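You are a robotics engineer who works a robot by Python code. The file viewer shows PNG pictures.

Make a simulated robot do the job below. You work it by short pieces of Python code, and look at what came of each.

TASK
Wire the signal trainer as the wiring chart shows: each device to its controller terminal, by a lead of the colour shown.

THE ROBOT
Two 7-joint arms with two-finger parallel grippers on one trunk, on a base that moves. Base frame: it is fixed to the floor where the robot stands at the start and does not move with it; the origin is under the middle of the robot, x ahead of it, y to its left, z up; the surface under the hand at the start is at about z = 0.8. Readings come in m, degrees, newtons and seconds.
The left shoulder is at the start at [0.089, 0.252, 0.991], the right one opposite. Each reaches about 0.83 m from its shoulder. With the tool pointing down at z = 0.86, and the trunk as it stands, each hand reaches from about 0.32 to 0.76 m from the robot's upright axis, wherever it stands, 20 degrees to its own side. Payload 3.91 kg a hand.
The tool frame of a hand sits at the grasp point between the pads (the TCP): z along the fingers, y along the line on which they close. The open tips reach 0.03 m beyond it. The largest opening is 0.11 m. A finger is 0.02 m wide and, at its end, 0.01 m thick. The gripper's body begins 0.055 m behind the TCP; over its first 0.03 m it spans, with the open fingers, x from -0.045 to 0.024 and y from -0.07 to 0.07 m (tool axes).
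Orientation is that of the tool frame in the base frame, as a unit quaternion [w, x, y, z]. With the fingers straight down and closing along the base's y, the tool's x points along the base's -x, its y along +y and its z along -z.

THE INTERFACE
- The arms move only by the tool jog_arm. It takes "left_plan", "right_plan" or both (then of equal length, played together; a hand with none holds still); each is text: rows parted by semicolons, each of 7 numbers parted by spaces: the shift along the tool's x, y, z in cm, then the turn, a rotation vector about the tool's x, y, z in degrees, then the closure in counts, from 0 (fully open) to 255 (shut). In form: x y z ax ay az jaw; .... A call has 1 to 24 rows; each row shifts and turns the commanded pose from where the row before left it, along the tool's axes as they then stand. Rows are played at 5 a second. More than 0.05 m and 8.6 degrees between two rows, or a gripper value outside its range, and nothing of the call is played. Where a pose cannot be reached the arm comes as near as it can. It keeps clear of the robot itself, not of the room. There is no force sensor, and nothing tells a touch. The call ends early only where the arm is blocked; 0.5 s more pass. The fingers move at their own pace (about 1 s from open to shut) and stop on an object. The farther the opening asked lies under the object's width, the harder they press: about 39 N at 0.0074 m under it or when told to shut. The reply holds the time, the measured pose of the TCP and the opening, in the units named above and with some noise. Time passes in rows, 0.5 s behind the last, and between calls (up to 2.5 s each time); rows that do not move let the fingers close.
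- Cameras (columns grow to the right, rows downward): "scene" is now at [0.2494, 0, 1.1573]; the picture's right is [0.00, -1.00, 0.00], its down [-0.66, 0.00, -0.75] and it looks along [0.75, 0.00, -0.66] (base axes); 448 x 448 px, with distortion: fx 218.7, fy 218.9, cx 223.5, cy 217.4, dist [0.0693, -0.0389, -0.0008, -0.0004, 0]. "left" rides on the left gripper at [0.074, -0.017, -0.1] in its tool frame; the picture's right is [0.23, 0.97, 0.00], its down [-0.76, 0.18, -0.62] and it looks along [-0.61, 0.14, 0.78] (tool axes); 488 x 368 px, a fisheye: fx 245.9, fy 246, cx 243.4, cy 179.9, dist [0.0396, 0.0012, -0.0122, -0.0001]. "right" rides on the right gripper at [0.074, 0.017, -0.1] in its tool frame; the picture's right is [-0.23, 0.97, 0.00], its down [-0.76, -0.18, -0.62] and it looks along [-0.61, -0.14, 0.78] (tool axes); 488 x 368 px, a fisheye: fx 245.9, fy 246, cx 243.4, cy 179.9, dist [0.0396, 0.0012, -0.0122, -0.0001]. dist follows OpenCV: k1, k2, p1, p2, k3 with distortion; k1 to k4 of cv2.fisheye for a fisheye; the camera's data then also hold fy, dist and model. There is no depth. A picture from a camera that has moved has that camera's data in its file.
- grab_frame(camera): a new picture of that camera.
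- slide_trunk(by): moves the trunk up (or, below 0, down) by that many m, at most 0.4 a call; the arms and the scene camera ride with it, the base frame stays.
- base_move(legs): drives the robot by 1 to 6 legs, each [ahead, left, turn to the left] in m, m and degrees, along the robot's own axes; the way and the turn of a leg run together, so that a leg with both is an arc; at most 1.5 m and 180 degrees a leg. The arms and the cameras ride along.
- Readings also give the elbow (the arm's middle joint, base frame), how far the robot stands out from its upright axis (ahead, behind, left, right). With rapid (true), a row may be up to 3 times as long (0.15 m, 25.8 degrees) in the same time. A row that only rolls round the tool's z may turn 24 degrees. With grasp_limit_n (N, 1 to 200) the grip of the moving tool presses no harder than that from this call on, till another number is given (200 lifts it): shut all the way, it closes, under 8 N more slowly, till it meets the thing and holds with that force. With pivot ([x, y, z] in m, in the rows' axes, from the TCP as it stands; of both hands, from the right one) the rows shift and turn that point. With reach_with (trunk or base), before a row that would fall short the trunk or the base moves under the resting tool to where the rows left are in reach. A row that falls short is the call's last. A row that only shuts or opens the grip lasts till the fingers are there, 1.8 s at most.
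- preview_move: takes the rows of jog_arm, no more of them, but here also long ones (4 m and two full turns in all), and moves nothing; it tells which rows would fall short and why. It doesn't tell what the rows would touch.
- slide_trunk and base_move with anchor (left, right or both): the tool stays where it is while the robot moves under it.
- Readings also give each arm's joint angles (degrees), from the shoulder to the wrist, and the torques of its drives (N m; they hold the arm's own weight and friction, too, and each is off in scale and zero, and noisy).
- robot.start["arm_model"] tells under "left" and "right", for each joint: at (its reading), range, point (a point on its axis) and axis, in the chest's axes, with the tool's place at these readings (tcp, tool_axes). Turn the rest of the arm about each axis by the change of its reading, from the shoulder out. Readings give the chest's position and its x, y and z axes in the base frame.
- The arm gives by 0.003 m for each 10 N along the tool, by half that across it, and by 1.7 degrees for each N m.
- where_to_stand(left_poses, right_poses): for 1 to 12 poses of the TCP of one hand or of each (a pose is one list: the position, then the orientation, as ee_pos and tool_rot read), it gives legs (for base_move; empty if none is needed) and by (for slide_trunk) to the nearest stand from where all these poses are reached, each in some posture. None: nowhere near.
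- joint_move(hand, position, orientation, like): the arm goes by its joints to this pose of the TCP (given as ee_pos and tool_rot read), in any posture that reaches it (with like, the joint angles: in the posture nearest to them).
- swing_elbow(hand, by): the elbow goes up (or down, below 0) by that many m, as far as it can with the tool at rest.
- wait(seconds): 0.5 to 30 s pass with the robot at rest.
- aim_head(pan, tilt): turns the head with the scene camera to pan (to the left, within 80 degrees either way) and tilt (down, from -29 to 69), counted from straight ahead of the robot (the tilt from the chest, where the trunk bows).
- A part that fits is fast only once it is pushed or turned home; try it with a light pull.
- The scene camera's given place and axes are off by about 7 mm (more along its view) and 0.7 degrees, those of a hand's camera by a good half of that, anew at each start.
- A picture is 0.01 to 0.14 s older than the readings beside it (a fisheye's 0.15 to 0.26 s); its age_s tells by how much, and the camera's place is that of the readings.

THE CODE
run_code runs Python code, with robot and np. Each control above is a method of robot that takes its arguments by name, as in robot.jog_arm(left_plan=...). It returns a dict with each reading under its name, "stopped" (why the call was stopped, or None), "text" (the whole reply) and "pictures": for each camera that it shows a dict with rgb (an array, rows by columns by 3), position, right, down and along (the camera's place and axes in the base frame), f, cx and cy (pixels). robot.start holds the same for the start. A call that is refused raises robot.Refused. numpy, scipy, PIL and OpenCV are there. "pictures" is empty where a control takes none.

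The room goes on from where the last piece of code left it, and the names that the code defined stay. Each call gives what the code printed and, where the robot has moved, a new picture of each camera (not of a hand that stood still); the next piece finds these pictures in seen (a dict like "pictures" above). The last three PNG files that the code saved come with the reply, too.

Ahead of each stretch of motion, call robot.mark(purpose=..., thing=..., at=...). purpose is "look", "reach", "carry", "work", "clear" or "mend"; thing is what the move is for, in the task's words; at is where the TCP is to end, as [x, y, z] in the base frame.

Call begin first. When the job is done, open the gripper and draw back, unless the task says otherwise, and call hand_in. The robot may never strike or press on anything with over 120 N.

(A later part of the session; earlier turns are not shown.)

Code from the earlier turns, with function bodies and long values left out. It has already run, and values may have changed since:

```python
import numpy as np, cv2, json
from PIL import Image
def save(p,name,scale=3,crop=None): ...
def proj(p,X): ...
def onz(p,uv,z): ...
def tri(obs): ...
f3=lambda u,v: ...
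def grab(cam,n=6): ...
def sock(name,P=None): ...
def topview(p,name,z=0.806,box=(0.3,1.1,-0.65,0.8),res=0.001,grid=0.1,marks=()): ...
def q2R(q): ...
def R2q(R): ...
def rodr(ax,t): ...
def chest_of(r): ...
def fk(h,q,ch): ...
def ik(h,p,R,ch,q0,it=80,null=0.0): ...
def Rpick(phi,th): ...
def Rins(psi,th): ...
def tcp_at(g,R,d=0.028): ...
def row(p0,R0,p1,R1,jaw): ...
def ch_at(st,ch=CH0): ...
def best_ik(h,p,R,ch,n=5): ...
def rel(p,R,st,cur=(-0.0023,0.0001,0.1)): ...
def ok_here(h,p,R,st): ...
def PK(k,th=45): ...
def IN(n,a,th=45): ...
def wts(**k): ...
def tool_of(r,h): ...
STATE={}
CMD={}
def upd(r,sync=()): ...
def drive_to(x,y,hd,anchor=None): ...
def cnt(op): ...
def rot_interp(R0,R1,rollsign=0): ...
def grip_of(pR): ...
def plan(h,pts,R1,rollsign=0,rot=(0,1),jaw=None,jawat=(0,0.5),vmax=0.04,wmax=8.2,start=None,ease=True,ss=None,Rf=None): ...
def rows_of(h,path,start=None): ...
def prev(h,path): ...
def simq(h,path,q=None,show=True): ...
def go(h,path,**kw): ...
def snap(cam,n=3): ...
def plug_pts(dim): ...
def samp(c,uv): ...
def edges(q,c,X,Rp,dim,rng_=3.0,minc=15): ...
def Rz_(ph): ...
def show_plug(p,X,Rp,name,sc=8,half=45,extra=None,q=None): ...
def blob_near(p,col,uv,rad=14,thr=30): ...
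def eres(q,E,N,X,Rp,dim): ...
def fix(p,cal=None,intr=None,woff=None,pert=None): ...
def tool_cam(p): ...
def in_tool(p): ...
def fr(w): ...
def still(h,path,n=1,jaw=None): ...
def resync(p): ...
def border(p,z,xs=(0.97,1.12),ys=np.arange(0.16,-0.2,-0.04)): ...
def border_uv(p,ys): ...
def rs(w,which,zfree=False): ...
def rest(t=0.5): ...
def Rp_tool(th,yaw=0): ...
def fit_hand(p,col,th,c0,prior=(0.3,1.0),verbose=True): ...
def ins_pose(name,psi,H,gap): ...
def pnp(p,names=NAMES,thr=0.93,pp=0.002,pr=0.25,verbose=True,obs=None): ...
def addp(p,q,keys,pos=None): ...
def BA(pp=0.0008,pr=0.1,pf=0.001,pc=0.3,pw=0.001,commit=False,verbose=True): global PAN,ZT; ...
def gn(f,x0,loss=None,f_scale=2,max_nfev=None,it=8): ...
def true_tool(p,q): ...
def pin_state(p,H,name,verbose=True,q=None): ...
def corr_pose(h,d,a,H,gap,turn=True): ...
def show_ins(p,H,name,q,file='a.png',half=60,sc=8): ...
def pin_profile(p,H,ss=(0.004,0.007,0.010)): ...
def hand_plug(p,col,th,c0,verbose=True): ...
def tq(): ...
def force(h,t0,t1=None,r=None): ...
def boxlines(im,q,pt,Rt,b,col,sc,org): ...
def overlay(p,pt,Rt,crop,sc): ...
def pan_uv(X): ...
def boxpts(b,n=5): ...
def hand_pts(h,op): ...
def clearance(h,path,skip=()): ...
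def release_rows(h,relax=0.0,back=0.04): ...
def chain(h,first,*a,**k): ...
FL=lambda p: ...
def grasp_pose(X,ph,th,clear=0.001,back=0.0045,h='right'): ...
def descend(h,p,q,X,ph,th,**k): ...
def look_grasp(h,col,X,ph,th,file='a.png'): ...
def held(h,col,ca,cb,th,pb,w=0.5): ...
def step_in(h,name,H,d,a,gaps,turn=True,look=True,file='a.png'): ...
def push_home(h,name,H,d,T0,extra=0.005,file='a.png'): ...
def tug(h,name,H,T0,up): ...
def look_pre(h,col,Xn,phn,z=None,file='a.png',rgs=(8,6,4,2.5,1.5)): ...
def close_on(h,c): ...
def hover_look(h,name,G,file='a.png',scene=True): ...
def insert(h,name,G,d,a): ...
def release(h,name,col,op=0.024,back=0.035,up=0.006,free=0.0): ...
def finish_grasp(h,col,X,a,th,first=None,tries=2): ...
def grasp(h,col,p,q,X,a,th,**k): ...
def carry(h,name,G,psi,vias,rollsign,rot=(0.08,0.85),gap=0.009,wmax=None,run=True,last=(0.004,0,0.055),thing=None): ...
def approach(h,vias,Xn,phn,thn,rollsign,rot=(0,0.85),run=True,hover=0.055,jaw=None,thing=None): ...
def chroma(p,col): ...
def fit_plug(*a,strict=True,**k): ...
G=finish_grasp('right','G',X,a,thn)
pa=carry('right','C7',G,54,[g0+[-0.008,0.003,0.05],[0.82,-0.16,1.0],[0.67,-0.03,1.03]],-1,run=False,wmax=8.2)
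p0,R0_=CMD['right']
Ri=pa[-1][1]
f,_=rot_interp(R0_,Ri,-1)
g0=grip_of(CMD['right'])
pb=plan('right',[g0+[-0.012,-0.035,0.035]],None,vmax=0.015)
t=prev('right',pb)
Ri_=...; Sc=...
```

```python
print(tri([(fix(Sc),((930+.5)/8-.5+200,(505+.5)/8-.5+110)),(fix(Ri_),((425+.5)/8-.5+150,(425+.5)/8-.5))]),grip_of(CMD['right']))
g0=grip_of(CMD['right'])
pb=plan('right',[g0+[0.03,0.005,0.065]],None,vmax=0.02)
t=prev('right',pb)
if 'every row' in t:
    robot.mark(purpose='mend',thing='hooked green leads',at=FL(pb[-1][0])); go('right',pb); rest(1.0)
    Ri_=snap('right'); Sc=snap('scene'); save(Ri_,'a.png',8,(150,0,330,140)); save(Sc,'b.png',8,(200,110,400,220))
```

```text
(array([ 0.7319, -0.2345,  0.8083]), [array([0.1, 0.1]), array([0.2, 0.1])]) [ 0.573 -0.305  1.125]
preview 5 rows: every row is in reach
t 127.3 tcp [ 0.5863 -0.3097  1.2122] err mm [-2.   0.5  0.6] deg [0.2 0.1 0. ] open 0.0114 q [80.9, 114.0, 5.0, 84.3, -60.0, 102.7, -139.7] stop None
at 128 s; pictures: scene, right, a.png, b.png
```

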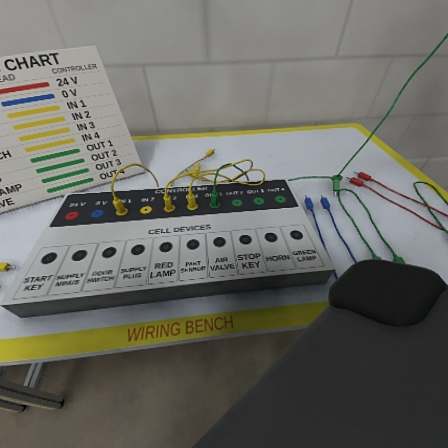

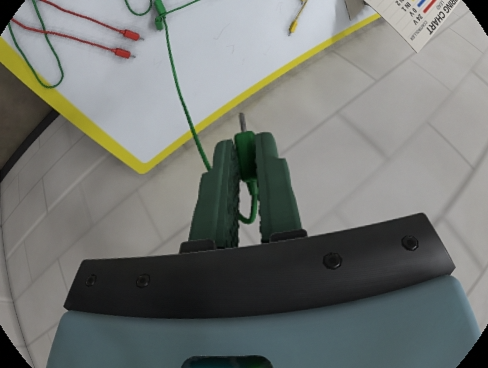

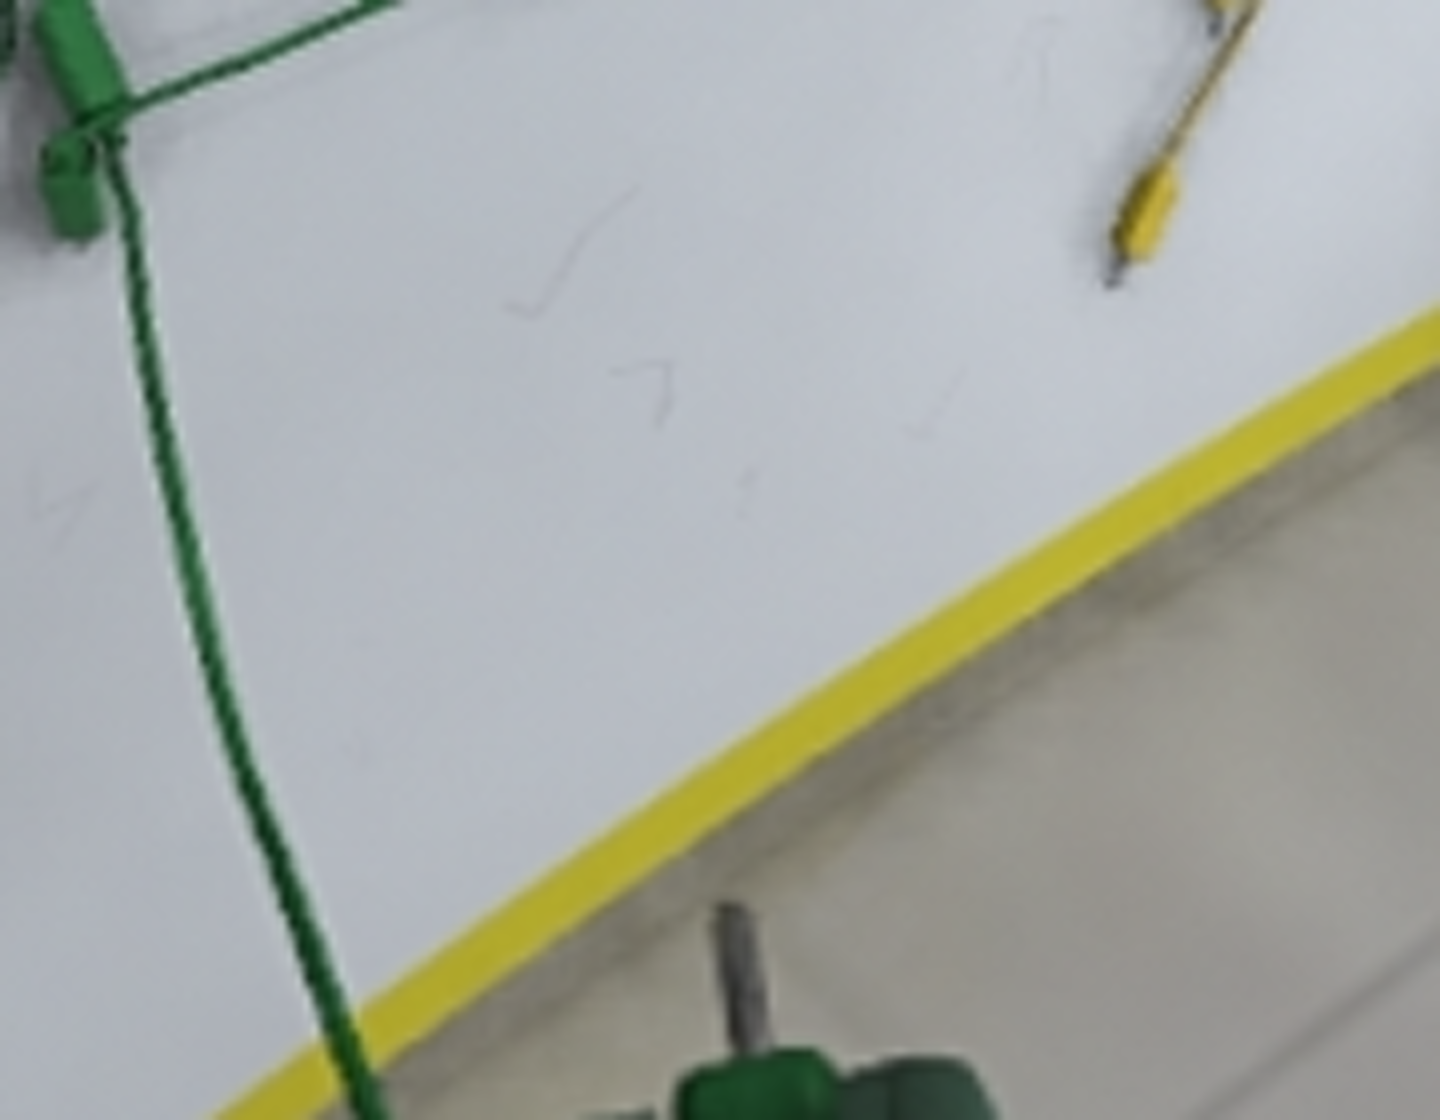

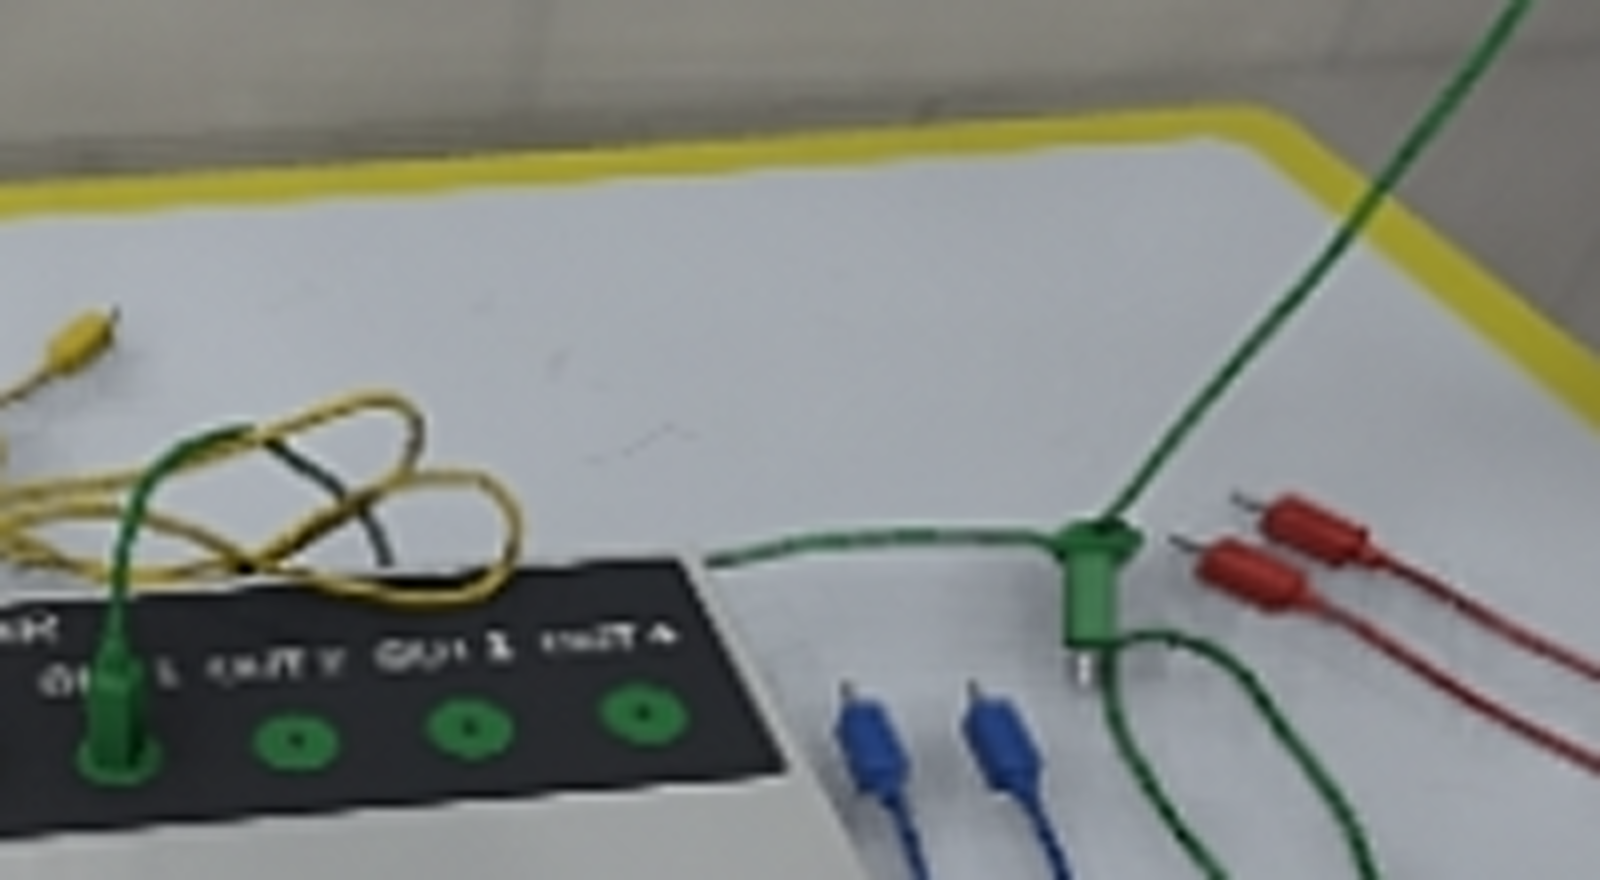

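```python
print(tri([(fix(Sc),((1095+.5)/8-.5+200,(540+.5)/8-.5+110)),(fix(Ri_),((100+.5)/8-.5+150,(125+.5)/8-.5))]),grip_of(CMD['right']),STATE['right_elbow'])
g0=grip_of(CMD['right'])
pb=plan('right',[[0.72,-0.25,1.225]],None,vmax=0.022)
t=prev('right',pb); print(simq('right',pb,show=False))
if 'every row' in t:
    robot.mark(purpose='mend',thing='hooked green leads',at=FL(pb[-1][0])); go('right',pb); rest(1.0)
    Ri_=snap('right'); Sc=snap('scene'); save(Ri_,'a.png',8,(130,0,310,140)); save(Sc,'b.png',8,(200,110,400,220))
```

```text
(array([ 0.669 , -0.245 ,  0.8317]), [array([0.2, 0.2]), array([0.4, 0.2])]) [ 0.603 -0.3    1.19 ] [0.3044, -0.4133, 1.1101]
preview 7 rows: every row is in reach
(array([  39.8042,  124.2352,   24.915 ,   61.2053,  -52.3402,   91.7092, -148.9092]), np.float64(1.108186347010561e-06))
t 130.3 tcp [ 0.7033 -0.259   1.2472] err mm [-2.   1.2  0.6] deg [ 0.2 -0.1 -0. ] open 0.0114 q [41.5, 125.8, 20.6, 61.7, -49.3, 90.2, -149.7] stop None
at 134 s; pictures: scene, right, a.png, b.png
```

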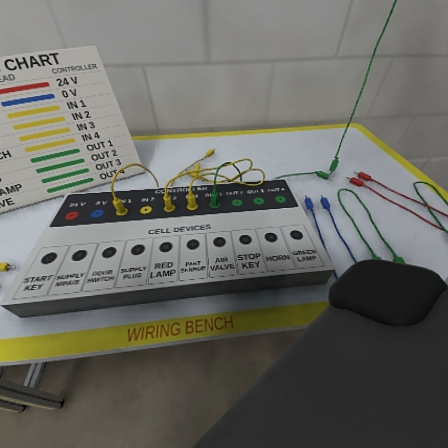

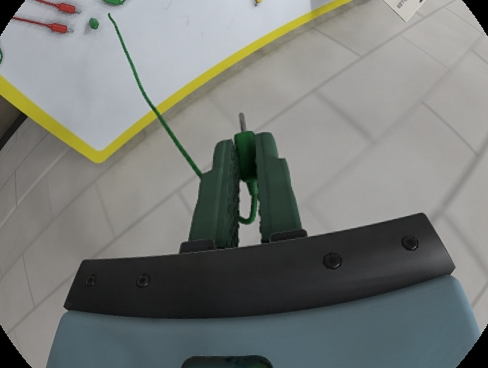

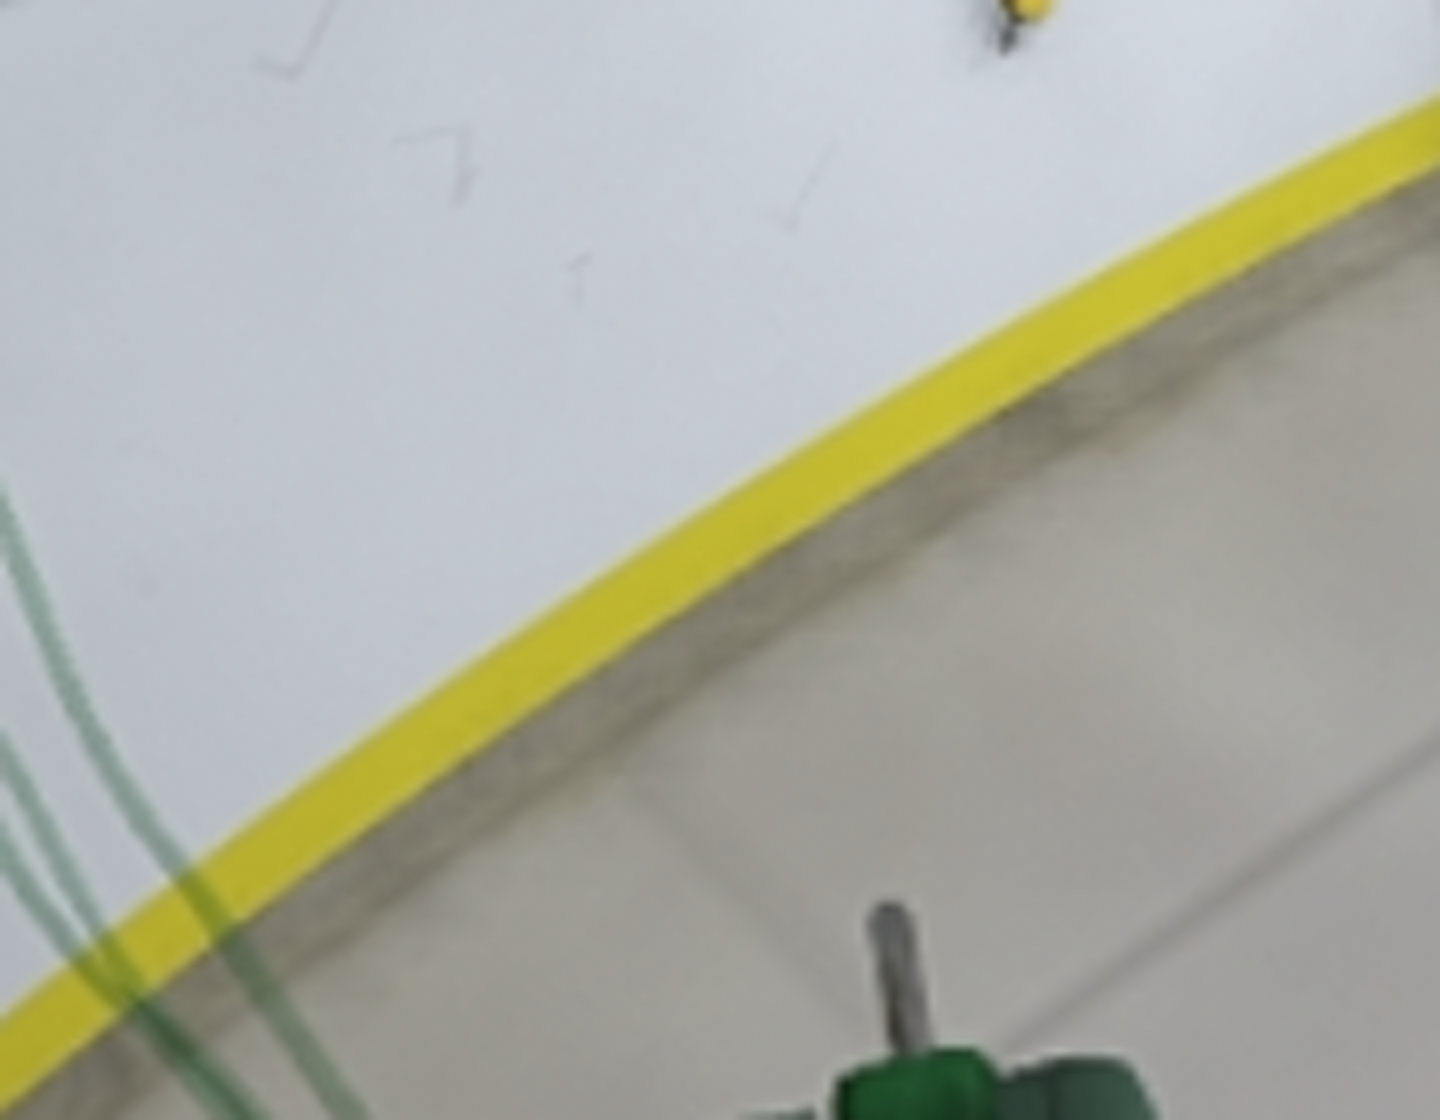

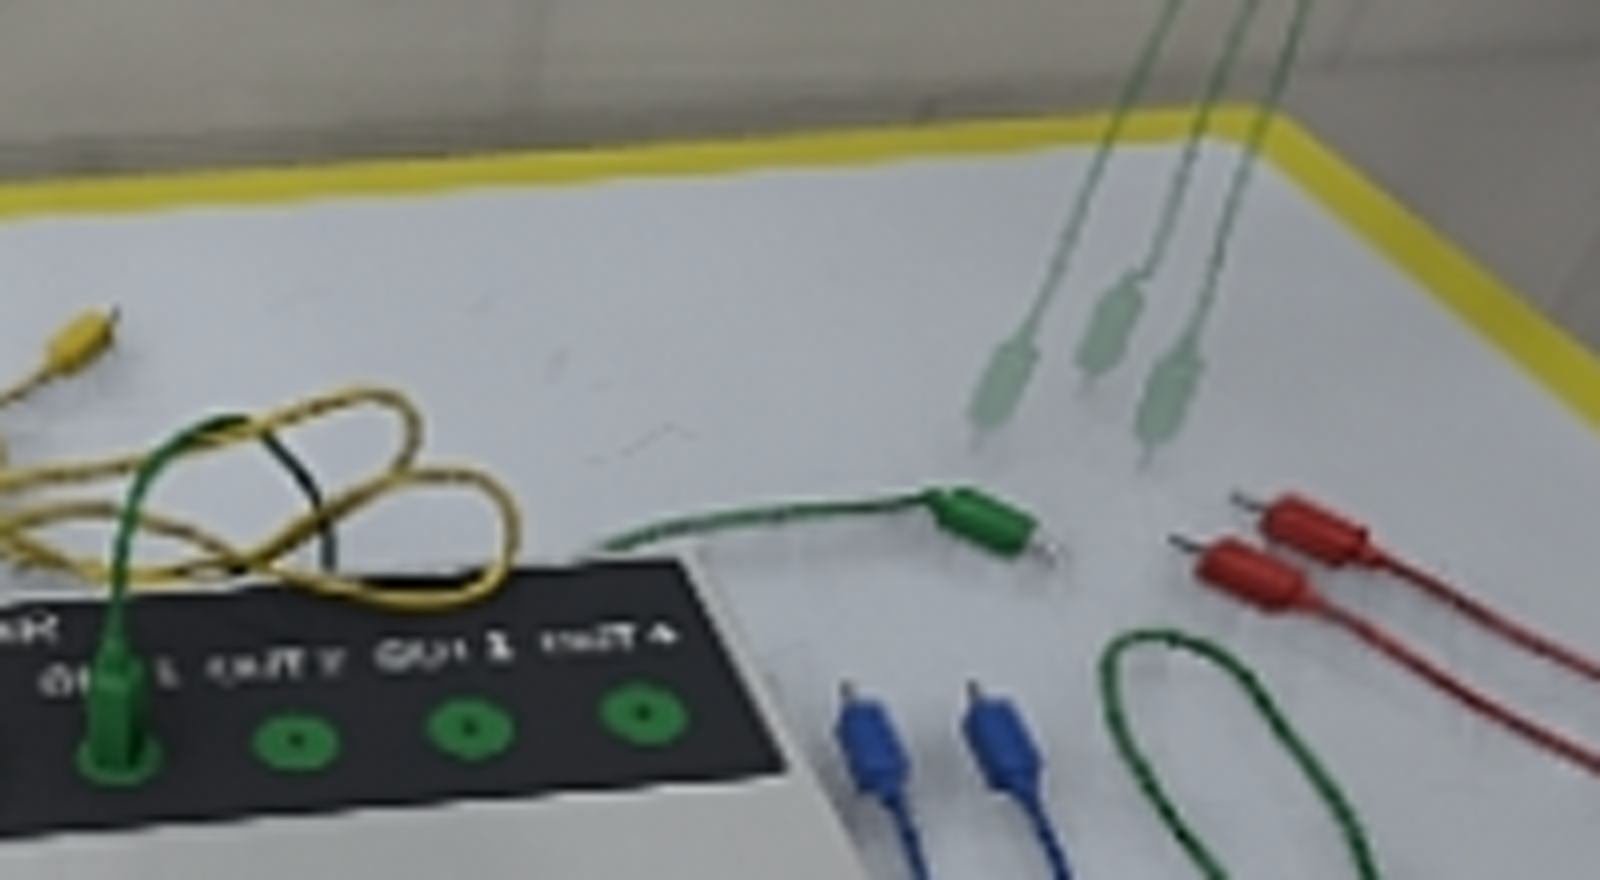

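```python
for i in range(4):
    p=grab('scene',1)[0]; print(onz(fix(p),blob_near(p,'G',(338,158),rad=22),0.86)[0],end=' ')
print(STATE['right_elbow'])
pi_,Ri=ins_pose('C7',54,G['H'],0.009); g1=grip_of((pi_,Ri))
pa=plan('right',[[0.785,-0.175,1.215],[0.765,-0.15,1.15],[0.70,-0.085,1.07],[0.635,0.005,1.0],g1+[0.002,0,0.05],g1],Ri,rollsign=0,rot=(0.3,0.85),vmax=0.028)
t=prev('right',pa); simq('right',pa); clearance('right',pa)
```

```text
[ 0.6558 -0.1901  0.86  ] [ 0.6558 -0.1902  0.86  ] [ 0.6558 -0.1901  0.86  ] [ 0.6558 -0.1901  0.86  ] [0.3625, -0.3412, 1.2004]
preview 21 rows: every row is in reach
   5 [  26.  122.   36.   72.  -58.   80. -137.] 0.0 elbow [ 0.41 -0.33  1.18]
   11 [  33.  102.   36.  111.  -72.   73. -145.] 0.0 elbow [ 0.41 -0.39  1.08]
   17 [  22.   99.   34.  134.  -87.   55. -156.] 0.0 elbow [ 0.42 -0.39  1.05]
   20 [  17.   95.   26.  139. -101.   49. -151.] 0.0 elbow [ 0.42 -0.39  1.03]
clear mm: finger-plug 27@20, finger-box 27@20
at 138 s; pictures: scene
```

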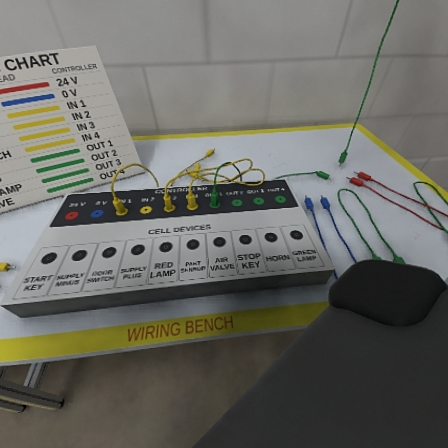

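```python
import inspect
ps=snap('scene'); save(ps,'s.png',2); pl_=snap('left'); save(pl_,'l.png',2); pr_=snap('right'); save(pr_,'r.png',2)
print(len(pa), grip_of(pa[-1][:2]), G)
print([np.round(grip_of(x[:2]),3).tolist() for x in pa])
```

```text
21 [0.6201 0.0269 0.8857] {'c0': array([-0.0027, -0.0003,  0.0273]), 'H': (array([-0.0028, -0.0003,  0.0272]), array([[ 0.7199,  0.    ,  0.6941],
       [ 0.    , -1.    ,  0.    ],
       [ 0.6941,  0.    , -0.7199]])), 'th': np.float64(46.04807531527415), 'col': 'G', 'p': {'position': array([ 0.9242, -0.2303,  0.9522]), 'right': array([-0.599 , -0.785 , -0.1585]), 'down': array([-0.7847,  0.6148, -0.0793]), 'along': array([ 0.1597,  0.0768, -0.9842]), 'f': 245.9, 'cx': 243.4, 'cy': 179.9, 'fy': 246.0, 'dist': array([ 0.0396,  0.0012, -0.0122, -0.0001]), 'model': 'fisheye', 'age_s': 0.252, 'rgb': array([[[0, 0, 0],
        [0, 0, 0],
        [0, 0, 0],
        ...,
        [0, 1, 0],
        [0, 0, 1],
        [0, 0, 0]],

       [[0, 0, 1],
        [0, 0, 0],
        [0, 0, 1],
        ...,
        [0, 1, 0],
        [0, 1, 0],
        [0, 0, 0]],

       [[0, 0, 0],
        [1, 1, 1],
        [0, 1, 0],
        ...,
        [0, 0, 0],
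        [0, 1, 0],
        [0, 0, 0]],

       ...,

       [[0, 0, 0],
        [0, 1, 1],
        [0, 0, 1],
        ...,
        [0, 0, 0],
        [1, 0, 0],
        [0, 0, 0]],

       [[0, 0, 0],
        [0, 0, 0],
        [0, 1, 1],
        ...,
        [1, 0, 1],
        [0, 0, 0],
        [0, 1, 1]],

       [[0, 0, 0],
        [0, 0, 0],
        [0, 0, 0],
        ...,
        [1, 1, 1],
        [1, 1, 1],
        [1, 1, 1]]], shape=(368, 488, 3), dtype=uint8), 'rgbf': array([[[0.    , 0.    , 0.3333],
        [0.    , 0.    , 0.3333],
        [0.    , 0.    , 0.3333],
        ...,
        [0.    , 0.6667, 0.    ],
        [0.3333, 0.3333, 0.6667],
        [0.    , 0.3333, 0.3333]],

       [[0.    , 0.3333, 0.6667],
        [0.3333, 0.3333, 0.3333],
        [0.3333, 0.3333, 0.6667],
        ...,
        [0.3333, 0.6667, 0.    ],
        [0.3333, 0.6667, 0.3333],
        [0.3333, 0.3333, 0.3333]],

       [[0.3333, 0.    , 0.3333],
        [0.6667, 0.6667, 0.6667],
        [0.3333, 0.6667, 0.3333],
        ...,
        [0.3333, 0.    , 0.    ],
        [0.3333, 0.6667, 0.3333],
        [0.    , 0.    , 0.3333]],

       ...,

       [[0.    , 0.3333, 0.    ],
        [0.3333, 1.    , 0.6667],
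        [0.3333, 0.3333, 0.6667],
        ...,
        [0.3333, 0.    , 0.    ],
        [0.6667, 0.3333, 0.3333],
        [0.    , 0.    , 0.    ]],

       [[0.3333, 0.3333, 0.    ],
        [0.3333, 0.3333, 0.3333],
        [0.3333, 0.6667, 0.6667],
        ...,
        [1.    , 0.    , 0.6667],
        [0.3333, 0.    , 0.3333],
        [0.3333, 1.    , 0.6667]],

       [[0.3333, 0.    , 0.    ],
        [0.    , 0.    , 0.    ],
        [0.    , 0.    , 0.    ],
        ...,
        [0.6667, 0.6667, 0.6667],
        [0.6667, 0.6667, 0.6667],
        [0.6667, 0.6667, 0.6667]]], shape=(368, 488, 3), dtype=float32), 'cam': 'right', 'r': {'stopped': None, 't': 114.6, 'left_ee_pos': [0.3908, 0.3679, 1.1091], 'left_tool_rot': [0.0, -0.213, 0.977, 0.0], 'left_opening': 0.1101, 'left_joint angles': [155.7, 28.7, -72.7, 98.4, 123.4, -114.6, 81.5], 'left_joint torques': [13.1, 1.54, 4.84, -2.73, -0.07, -0.22, -0.02], 'left_elbow': [0.2204, 0.5839, 1.1537], 'right_ee_pos': [0.9453, -0.2216, 0.8294], 'right_tool_rot': [0.089, 0.9, -0.223, 0.363], 'right_opening': 0.0114, 'right_joint angles': [110.2, 56.9, -67.0, 59.7, -138.7, 68.3, 58.8], 'right_joint torques': [16.18, 4.3, 6.58, 2.0, -0.52, -0.41, -0.01], 'right_elbow': [0.5356, -0.2648, 0.9519], 'trunk travel left (down, up)': [-0.255, 0.259], 'robot x, y, heading': [0.0619, 0.0867, 24.5], 'stands out': [0.708, 0.321, 0.458, 0.677], 'chest position': [0.1291, 0.117, 1.0065], 'chest axes': [[0.737, 0.335, -0.5871], [-0.4138, 0.9104, 0.0], [0.5344, 0.2429, 0.8095]], 'head pan, tilt': [-38.0, 45.9], 'arm_model': {'left': {'at': [156.23, 28.37, -72.27, 97.79, 123.71, -115.17, 81.56], 'range': [[-66.0, 170.0], [-23.0, 147.0], [-147.0, 147.0], [2.0, 144.0], [-164.0, 164.0], [-115.0, 115.0], [-172.0, 172.0]], 'point': [[0.02, 0.182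, 0.0], [0.02, 0.252, 0.0], [0.0554, 0.2994, 0.0804], [0.1351, 0.385, 0.2841], [0.1312, 0.3078, 0.3518], [0.1012, 0.1208, 0.4401], [0.1337, 0.1208, 0.3958]], 'axis': [[0.0, -1.0, 0.0], [-0.9152, 0.0, 0.403], [-0.3546, -0.4752, -0.8053], [0.93, -0.268, -0.2514], [0.1435, 0.8948, -0.4228], [-0.7976, -0.1484, -0.5847], [-0.5913, 0.0007, 0.8064]], 'slides': [False, False, False, False, False, False, False], 'tcp': [0.2135, 0.1207, 0.2869], 'tool_axes': [[-0.8064, -0.0016, -0.5913], [-0.0008, 1.0, -0.0015], [0.5913, -0.0007, -0.8064]]}, 'right': {'at': [168.2, 46.67, -81.36, 107.66, -47.03, 115.16, -106.65], 'range': [[-66.0, 170.0], [-23.0, 147.0], [-147.0, 147.0], [2.0, 144.0], [-164.0, 164.0], [-115.0, 115.0], [-172.0, 172.0]], 'point': [[0.02, -0.182, 0.0], [0.02, -0.252, 0.0], [0.034, -0.3246, 0.0671], [0.0667, -0.4737, 0.2456], [0.0665, -0.4031, 0.3203], [0.0576, -0.222, 0.4239], [0.0901, -0.222, 0.3796]], 'axis': [[0.0, -1.0, 0.0], [0.9789, 0.0, -0.2044], [0.1403, -0.7274, 0.6717], [-0.9901, -0.1031, 0.0951], [-0.0426, 0.8671, 0.4963], [-0.7726, 0.2864, -0.5666], [0.5914, 0.0003, -0.8064]], 'slides': [False, False, False, False, False, False, False], 'tcp': [0.17, -0.2219, 0.2707], 'tool_axes': [[-0.8064, -0.0001, -0.5914], [-0.0003, 1.0, 0.0001], [0.5914, 0.0003, -0.8064]]}}, "right joints allow a turn about the tool's z of": [120.0, -240.0], 'right hand out of reach, approached as far as the arm can': 'row 4 (row 4: joint 4 at its end (1 is at the shoulder); short by 0.011 m and 0.0 degrees)'}}}
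[[0.73, -0.241, 1.225], [0.751, -0.223, 1.224], [0.77, -0.203, 1.222], [0.784, -0.181, 1.217], [0.781, -0.165, 1.198], [0.773, -0.158, 1.172], [0.764, -0.149, 1.148], [0.751, -0.136, 1.127], [0.736, -0.122, 1.109], [0.721, -0.107, 1.092], [0.705, -0.091, 1.076], [0.69, -0.073, 1.06], [0.675, -0.054, 1.047], [0.661, -0.034, 1.035], [0.647, -0.014, 1.021], [0.636, 0.003, 1.002], [0.629, 0.016, 0.979], [0.624, 0.025, 0.954], [0.622, 0.027, 0.927], [0.62, 0.027, 0.899], [0.62, 0.027, 0.886]]
at 145 s; pictures: s.png, l.png, r.png
```

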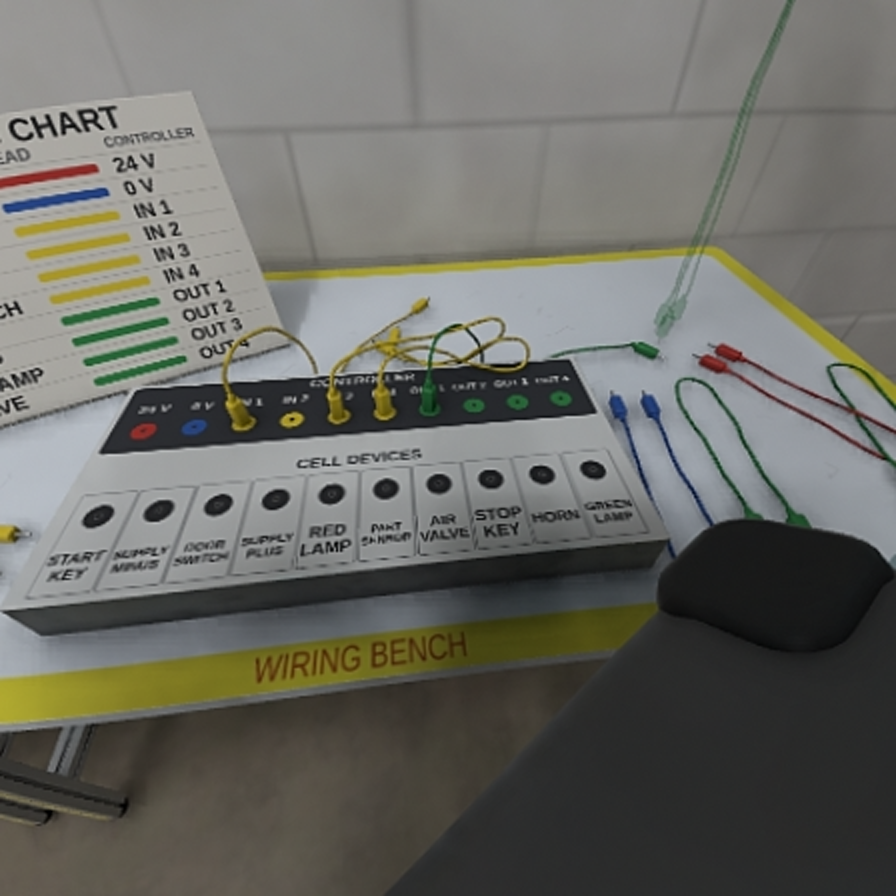

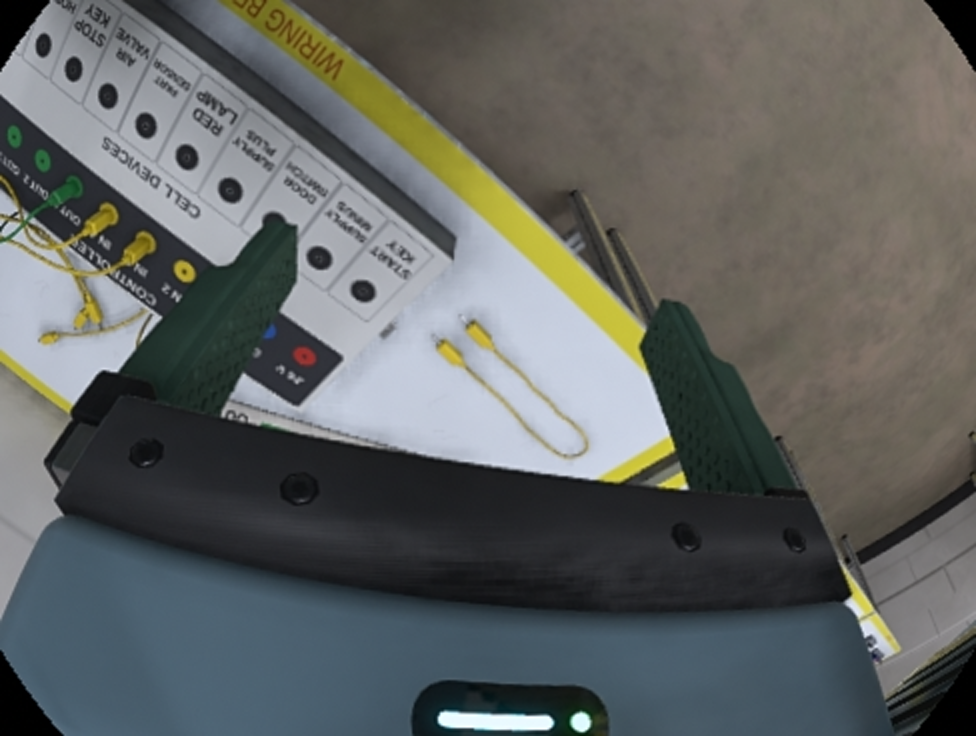

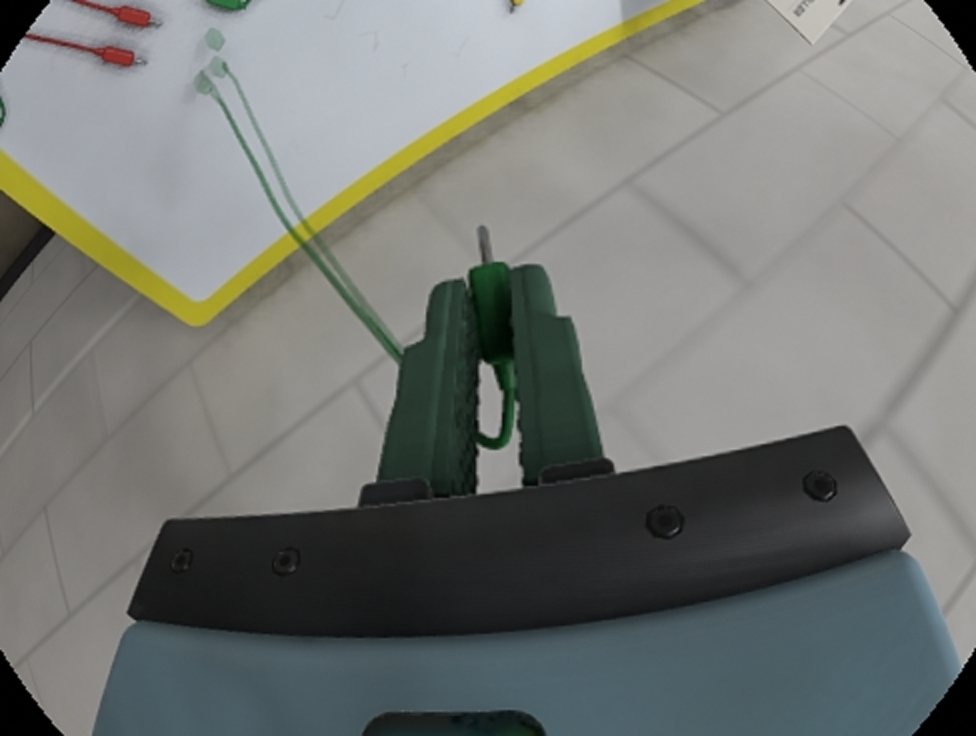

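```python
robot.mark(purpose='carry',thing='green plug to OUT 2',at=FL(pi_)); go('right',pa); rest(); d,a,p=hover_look('right','C7',G)
ps=snap('scene'); save(ps,'s.png',2)
```

```text
t 149.8 tcp [0.6086 0.0129 0.9049] err mm [ 0.3  2.3 -0.3] deg [ 0.3  0.  -0.3] open 0.0114 q [30.8, 104.2, 8.7, 138.6, -101.2, 39.3, -147.5] stop None
in hand: along, across, up, yaw [ 0.09  0.    0.01 -0.  ] n 42 rms 0.2
slip since grasp mm 0.25
pnp right ['D2', 'D3', 'D4', 'D5', 'D6', 'D7', 'C7', 'C8', 'C9'] shift [0.7 0.3 0.4] turn [ 0.1   0.08 -0.06] rms px 0.1
C7 tip offset mm: ahead 2.1 left 1.0 up 10.7  lean deg: ahead 0.2 left 0.2
at 150 s; pictures: scene, right, a.png, s.png
```

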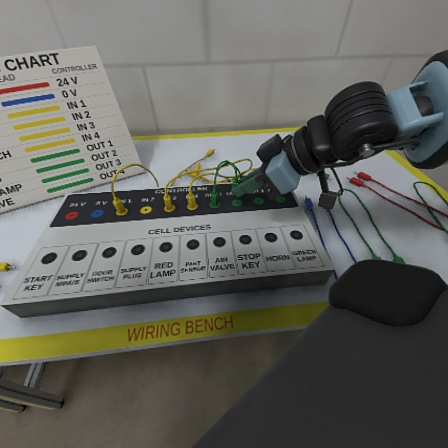

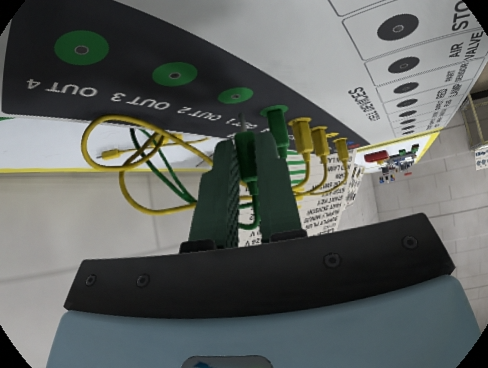

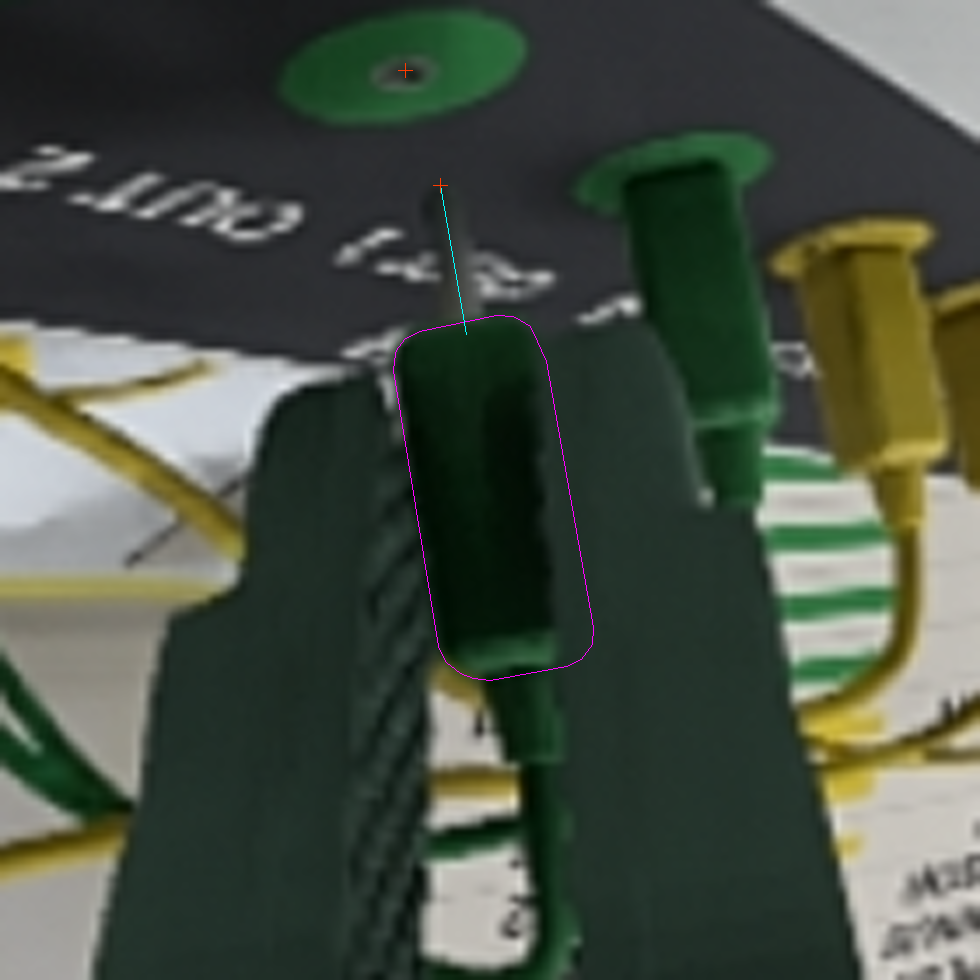

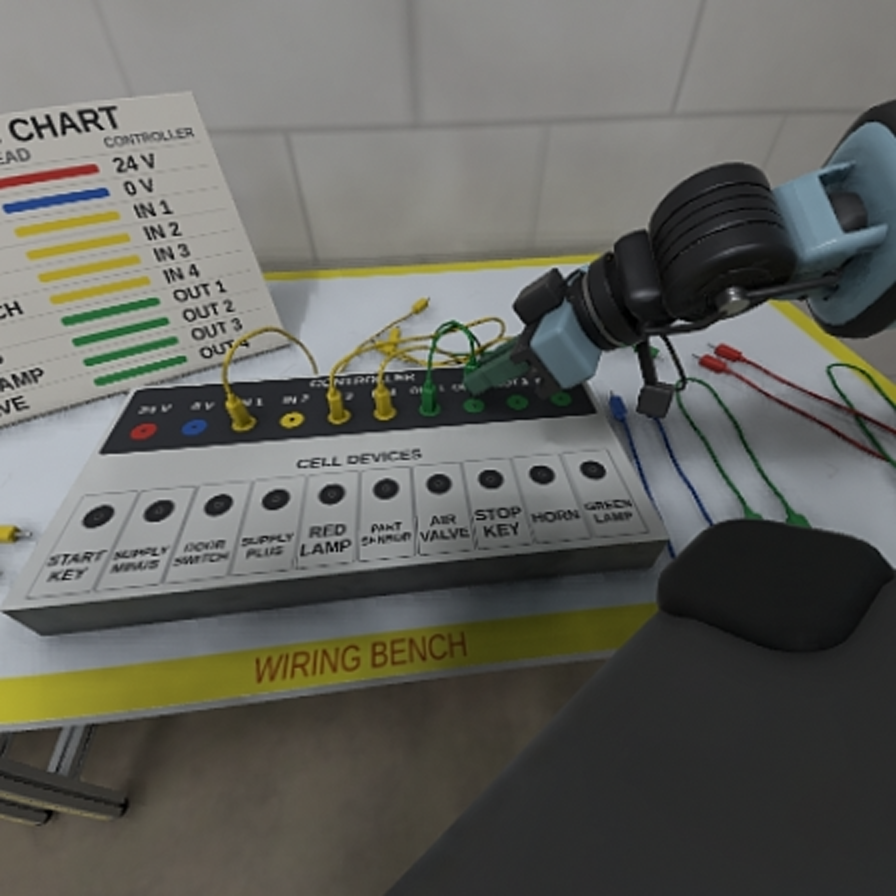

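```python
ok,d,a,T0=insert('right','C7',G,d,a); print(ok)
```

```text
t 151.3 tcp [0.6083 0.011  0.9004] err mm [0.4 1.9 3.4] deg [ 0.1  0.  -0.2] open 0.0114 q [31.0, 104.6, 7.1, 138.9, -102.4, 38.6, -147.0] stop None
pnp right ['D3', 'D4', 'D5', 'D6', 'D7', 'C7', 'C8', 'C9'] shift [-0.9  0.5  1.1] turn [ 0.06  0.03 -0.03] rms px 0.1
C7 tip offset mm: ahead -0.6 left 0.6 up 3.6  lean deg: ahead -0.2 left -0.1
t 152.6 tcp [0.6084 0.0111 0.8949] err mm [-0.2  2.   8. ] deg [ 0.2 -0.5 -0.4] open 0.0114 q [30.0, 103.9, 6.9, 139.1, -105.0, 38.2, -146.0] stop None
pnp right ['D3', 'D4', 'D5', 'D6', 'D7', 'C8', 'C9'] shift [ 0.1  0.7 -0.4] turn [ 0.08 -0.03 -0.06] rms px 0.05
C7 tip offset mm: ahead -0.0 left -0.2 up -1.0  lean deg: ahead 0.3 left -0.4
force [-3.8 -7.9 14.1]
NOT IN
False
at 153 s; pictures: scene, right, a.png
```

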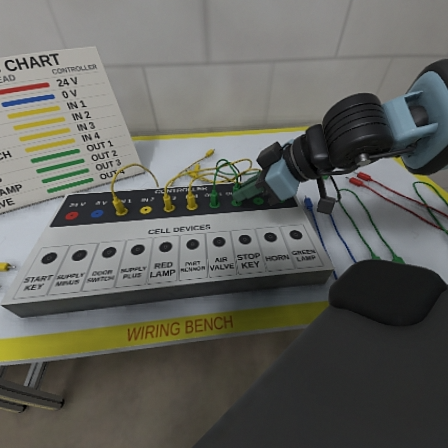

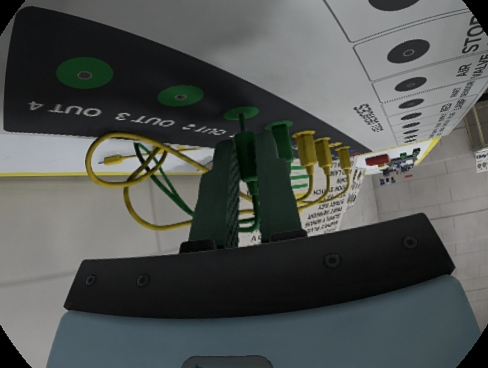

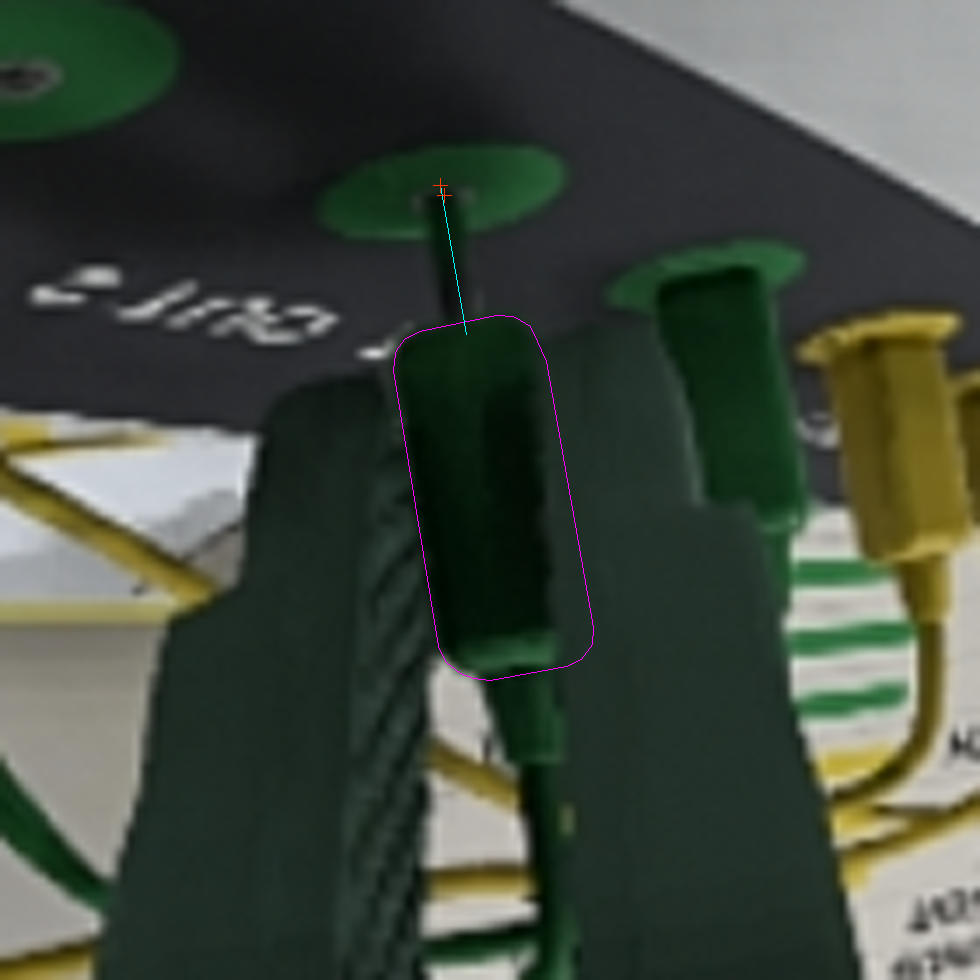

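```python
pr_=snap('right'); ps=snap('scene'); pl_=snap('left')
qs_,obs_=pnp(ps); qr,obr=pnp(pr_)
def zoom(p,q,X,half,sc,file,marks=()):
    u=proj(q,X)[0]; M=np.array([[sc,0,(half-u[0])*sc],[0,sc,(half-u[1])*sc]]); im=cv2.warpAffine(p['rgbf'],M,(2*half*sc,2*half*sc),flags=cv2.INTER_CUBIC)
    im=np.clip(255*(np.clip(im,0,255)/255)**0.65,0,255).astype(np.uint8).copy()
    for m in marks:
        v=(proj(q,m)[0]-u+half)*sc; cv2.drawMarker(im,(int(round(v[0])),int(round(v[1]))),(255,0,0),cv2.MARKER_CROSS,9,1)
    Image.fromarray(im).save(file); return im
zoom(pr_,qr,sock('C7'),25,18,'a.png',[sock('C7')]); zoom(ps,qs_,sock('C7'),22,20,'b.png',[sock('C7'),sock('C7')+[0,0,0.014]])
d,a,_,_=pin_state(pr_,G['H'],'C7',q=qr); print(STATE['right_elbow'],STATE['right_joint torques'],T0)
ql,obl=pnp(pl_); zoom(pl_,ql,sock('C7'),22,20,'c.png',[sock('C7')])
```

```text
pnp scene ['D0', 'D1', 'D2', 'D3', 'D4', 'D5', 'D6', 'D7', 'D8', 'D9', 'C0', 'C1', 'C3', 'C8'] shift [ 0.2 -0.1  0.1] turn [-0.    0.01  0.01] rms px 0.04
pnp right ['D3', 'D4', 'D5', 'D6', 'D7', 'C8', 'C9'] shift [ 0.1  0.7 -0.4] turn [ 0.07 -0.03 -0.05] rms px 0.05
C7 tip offset mm: ahead -0.0 left -0.2 up -1.0  lean deg: ahead 0.3 left -0.4
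[0.4187, -0.3853, 1.0757] [2.21, 10.47, 2.76, -0.42, 0.41, -0.09, -0.02] [ 7.03 10.49  6.96 -1.31 -0.17 -0.67  0.02]
pnp left ['D0', 'D1', 'D3', 'D4', 'D5', 'D6', 'D7', 'D8', 'C0', 'C3'] shift [-0.7 -0.7 -0.2] turn [-0.04  0.09  0.02] rms px 0.03
at 153 s; pictures: a.png, b.png, c.png
```

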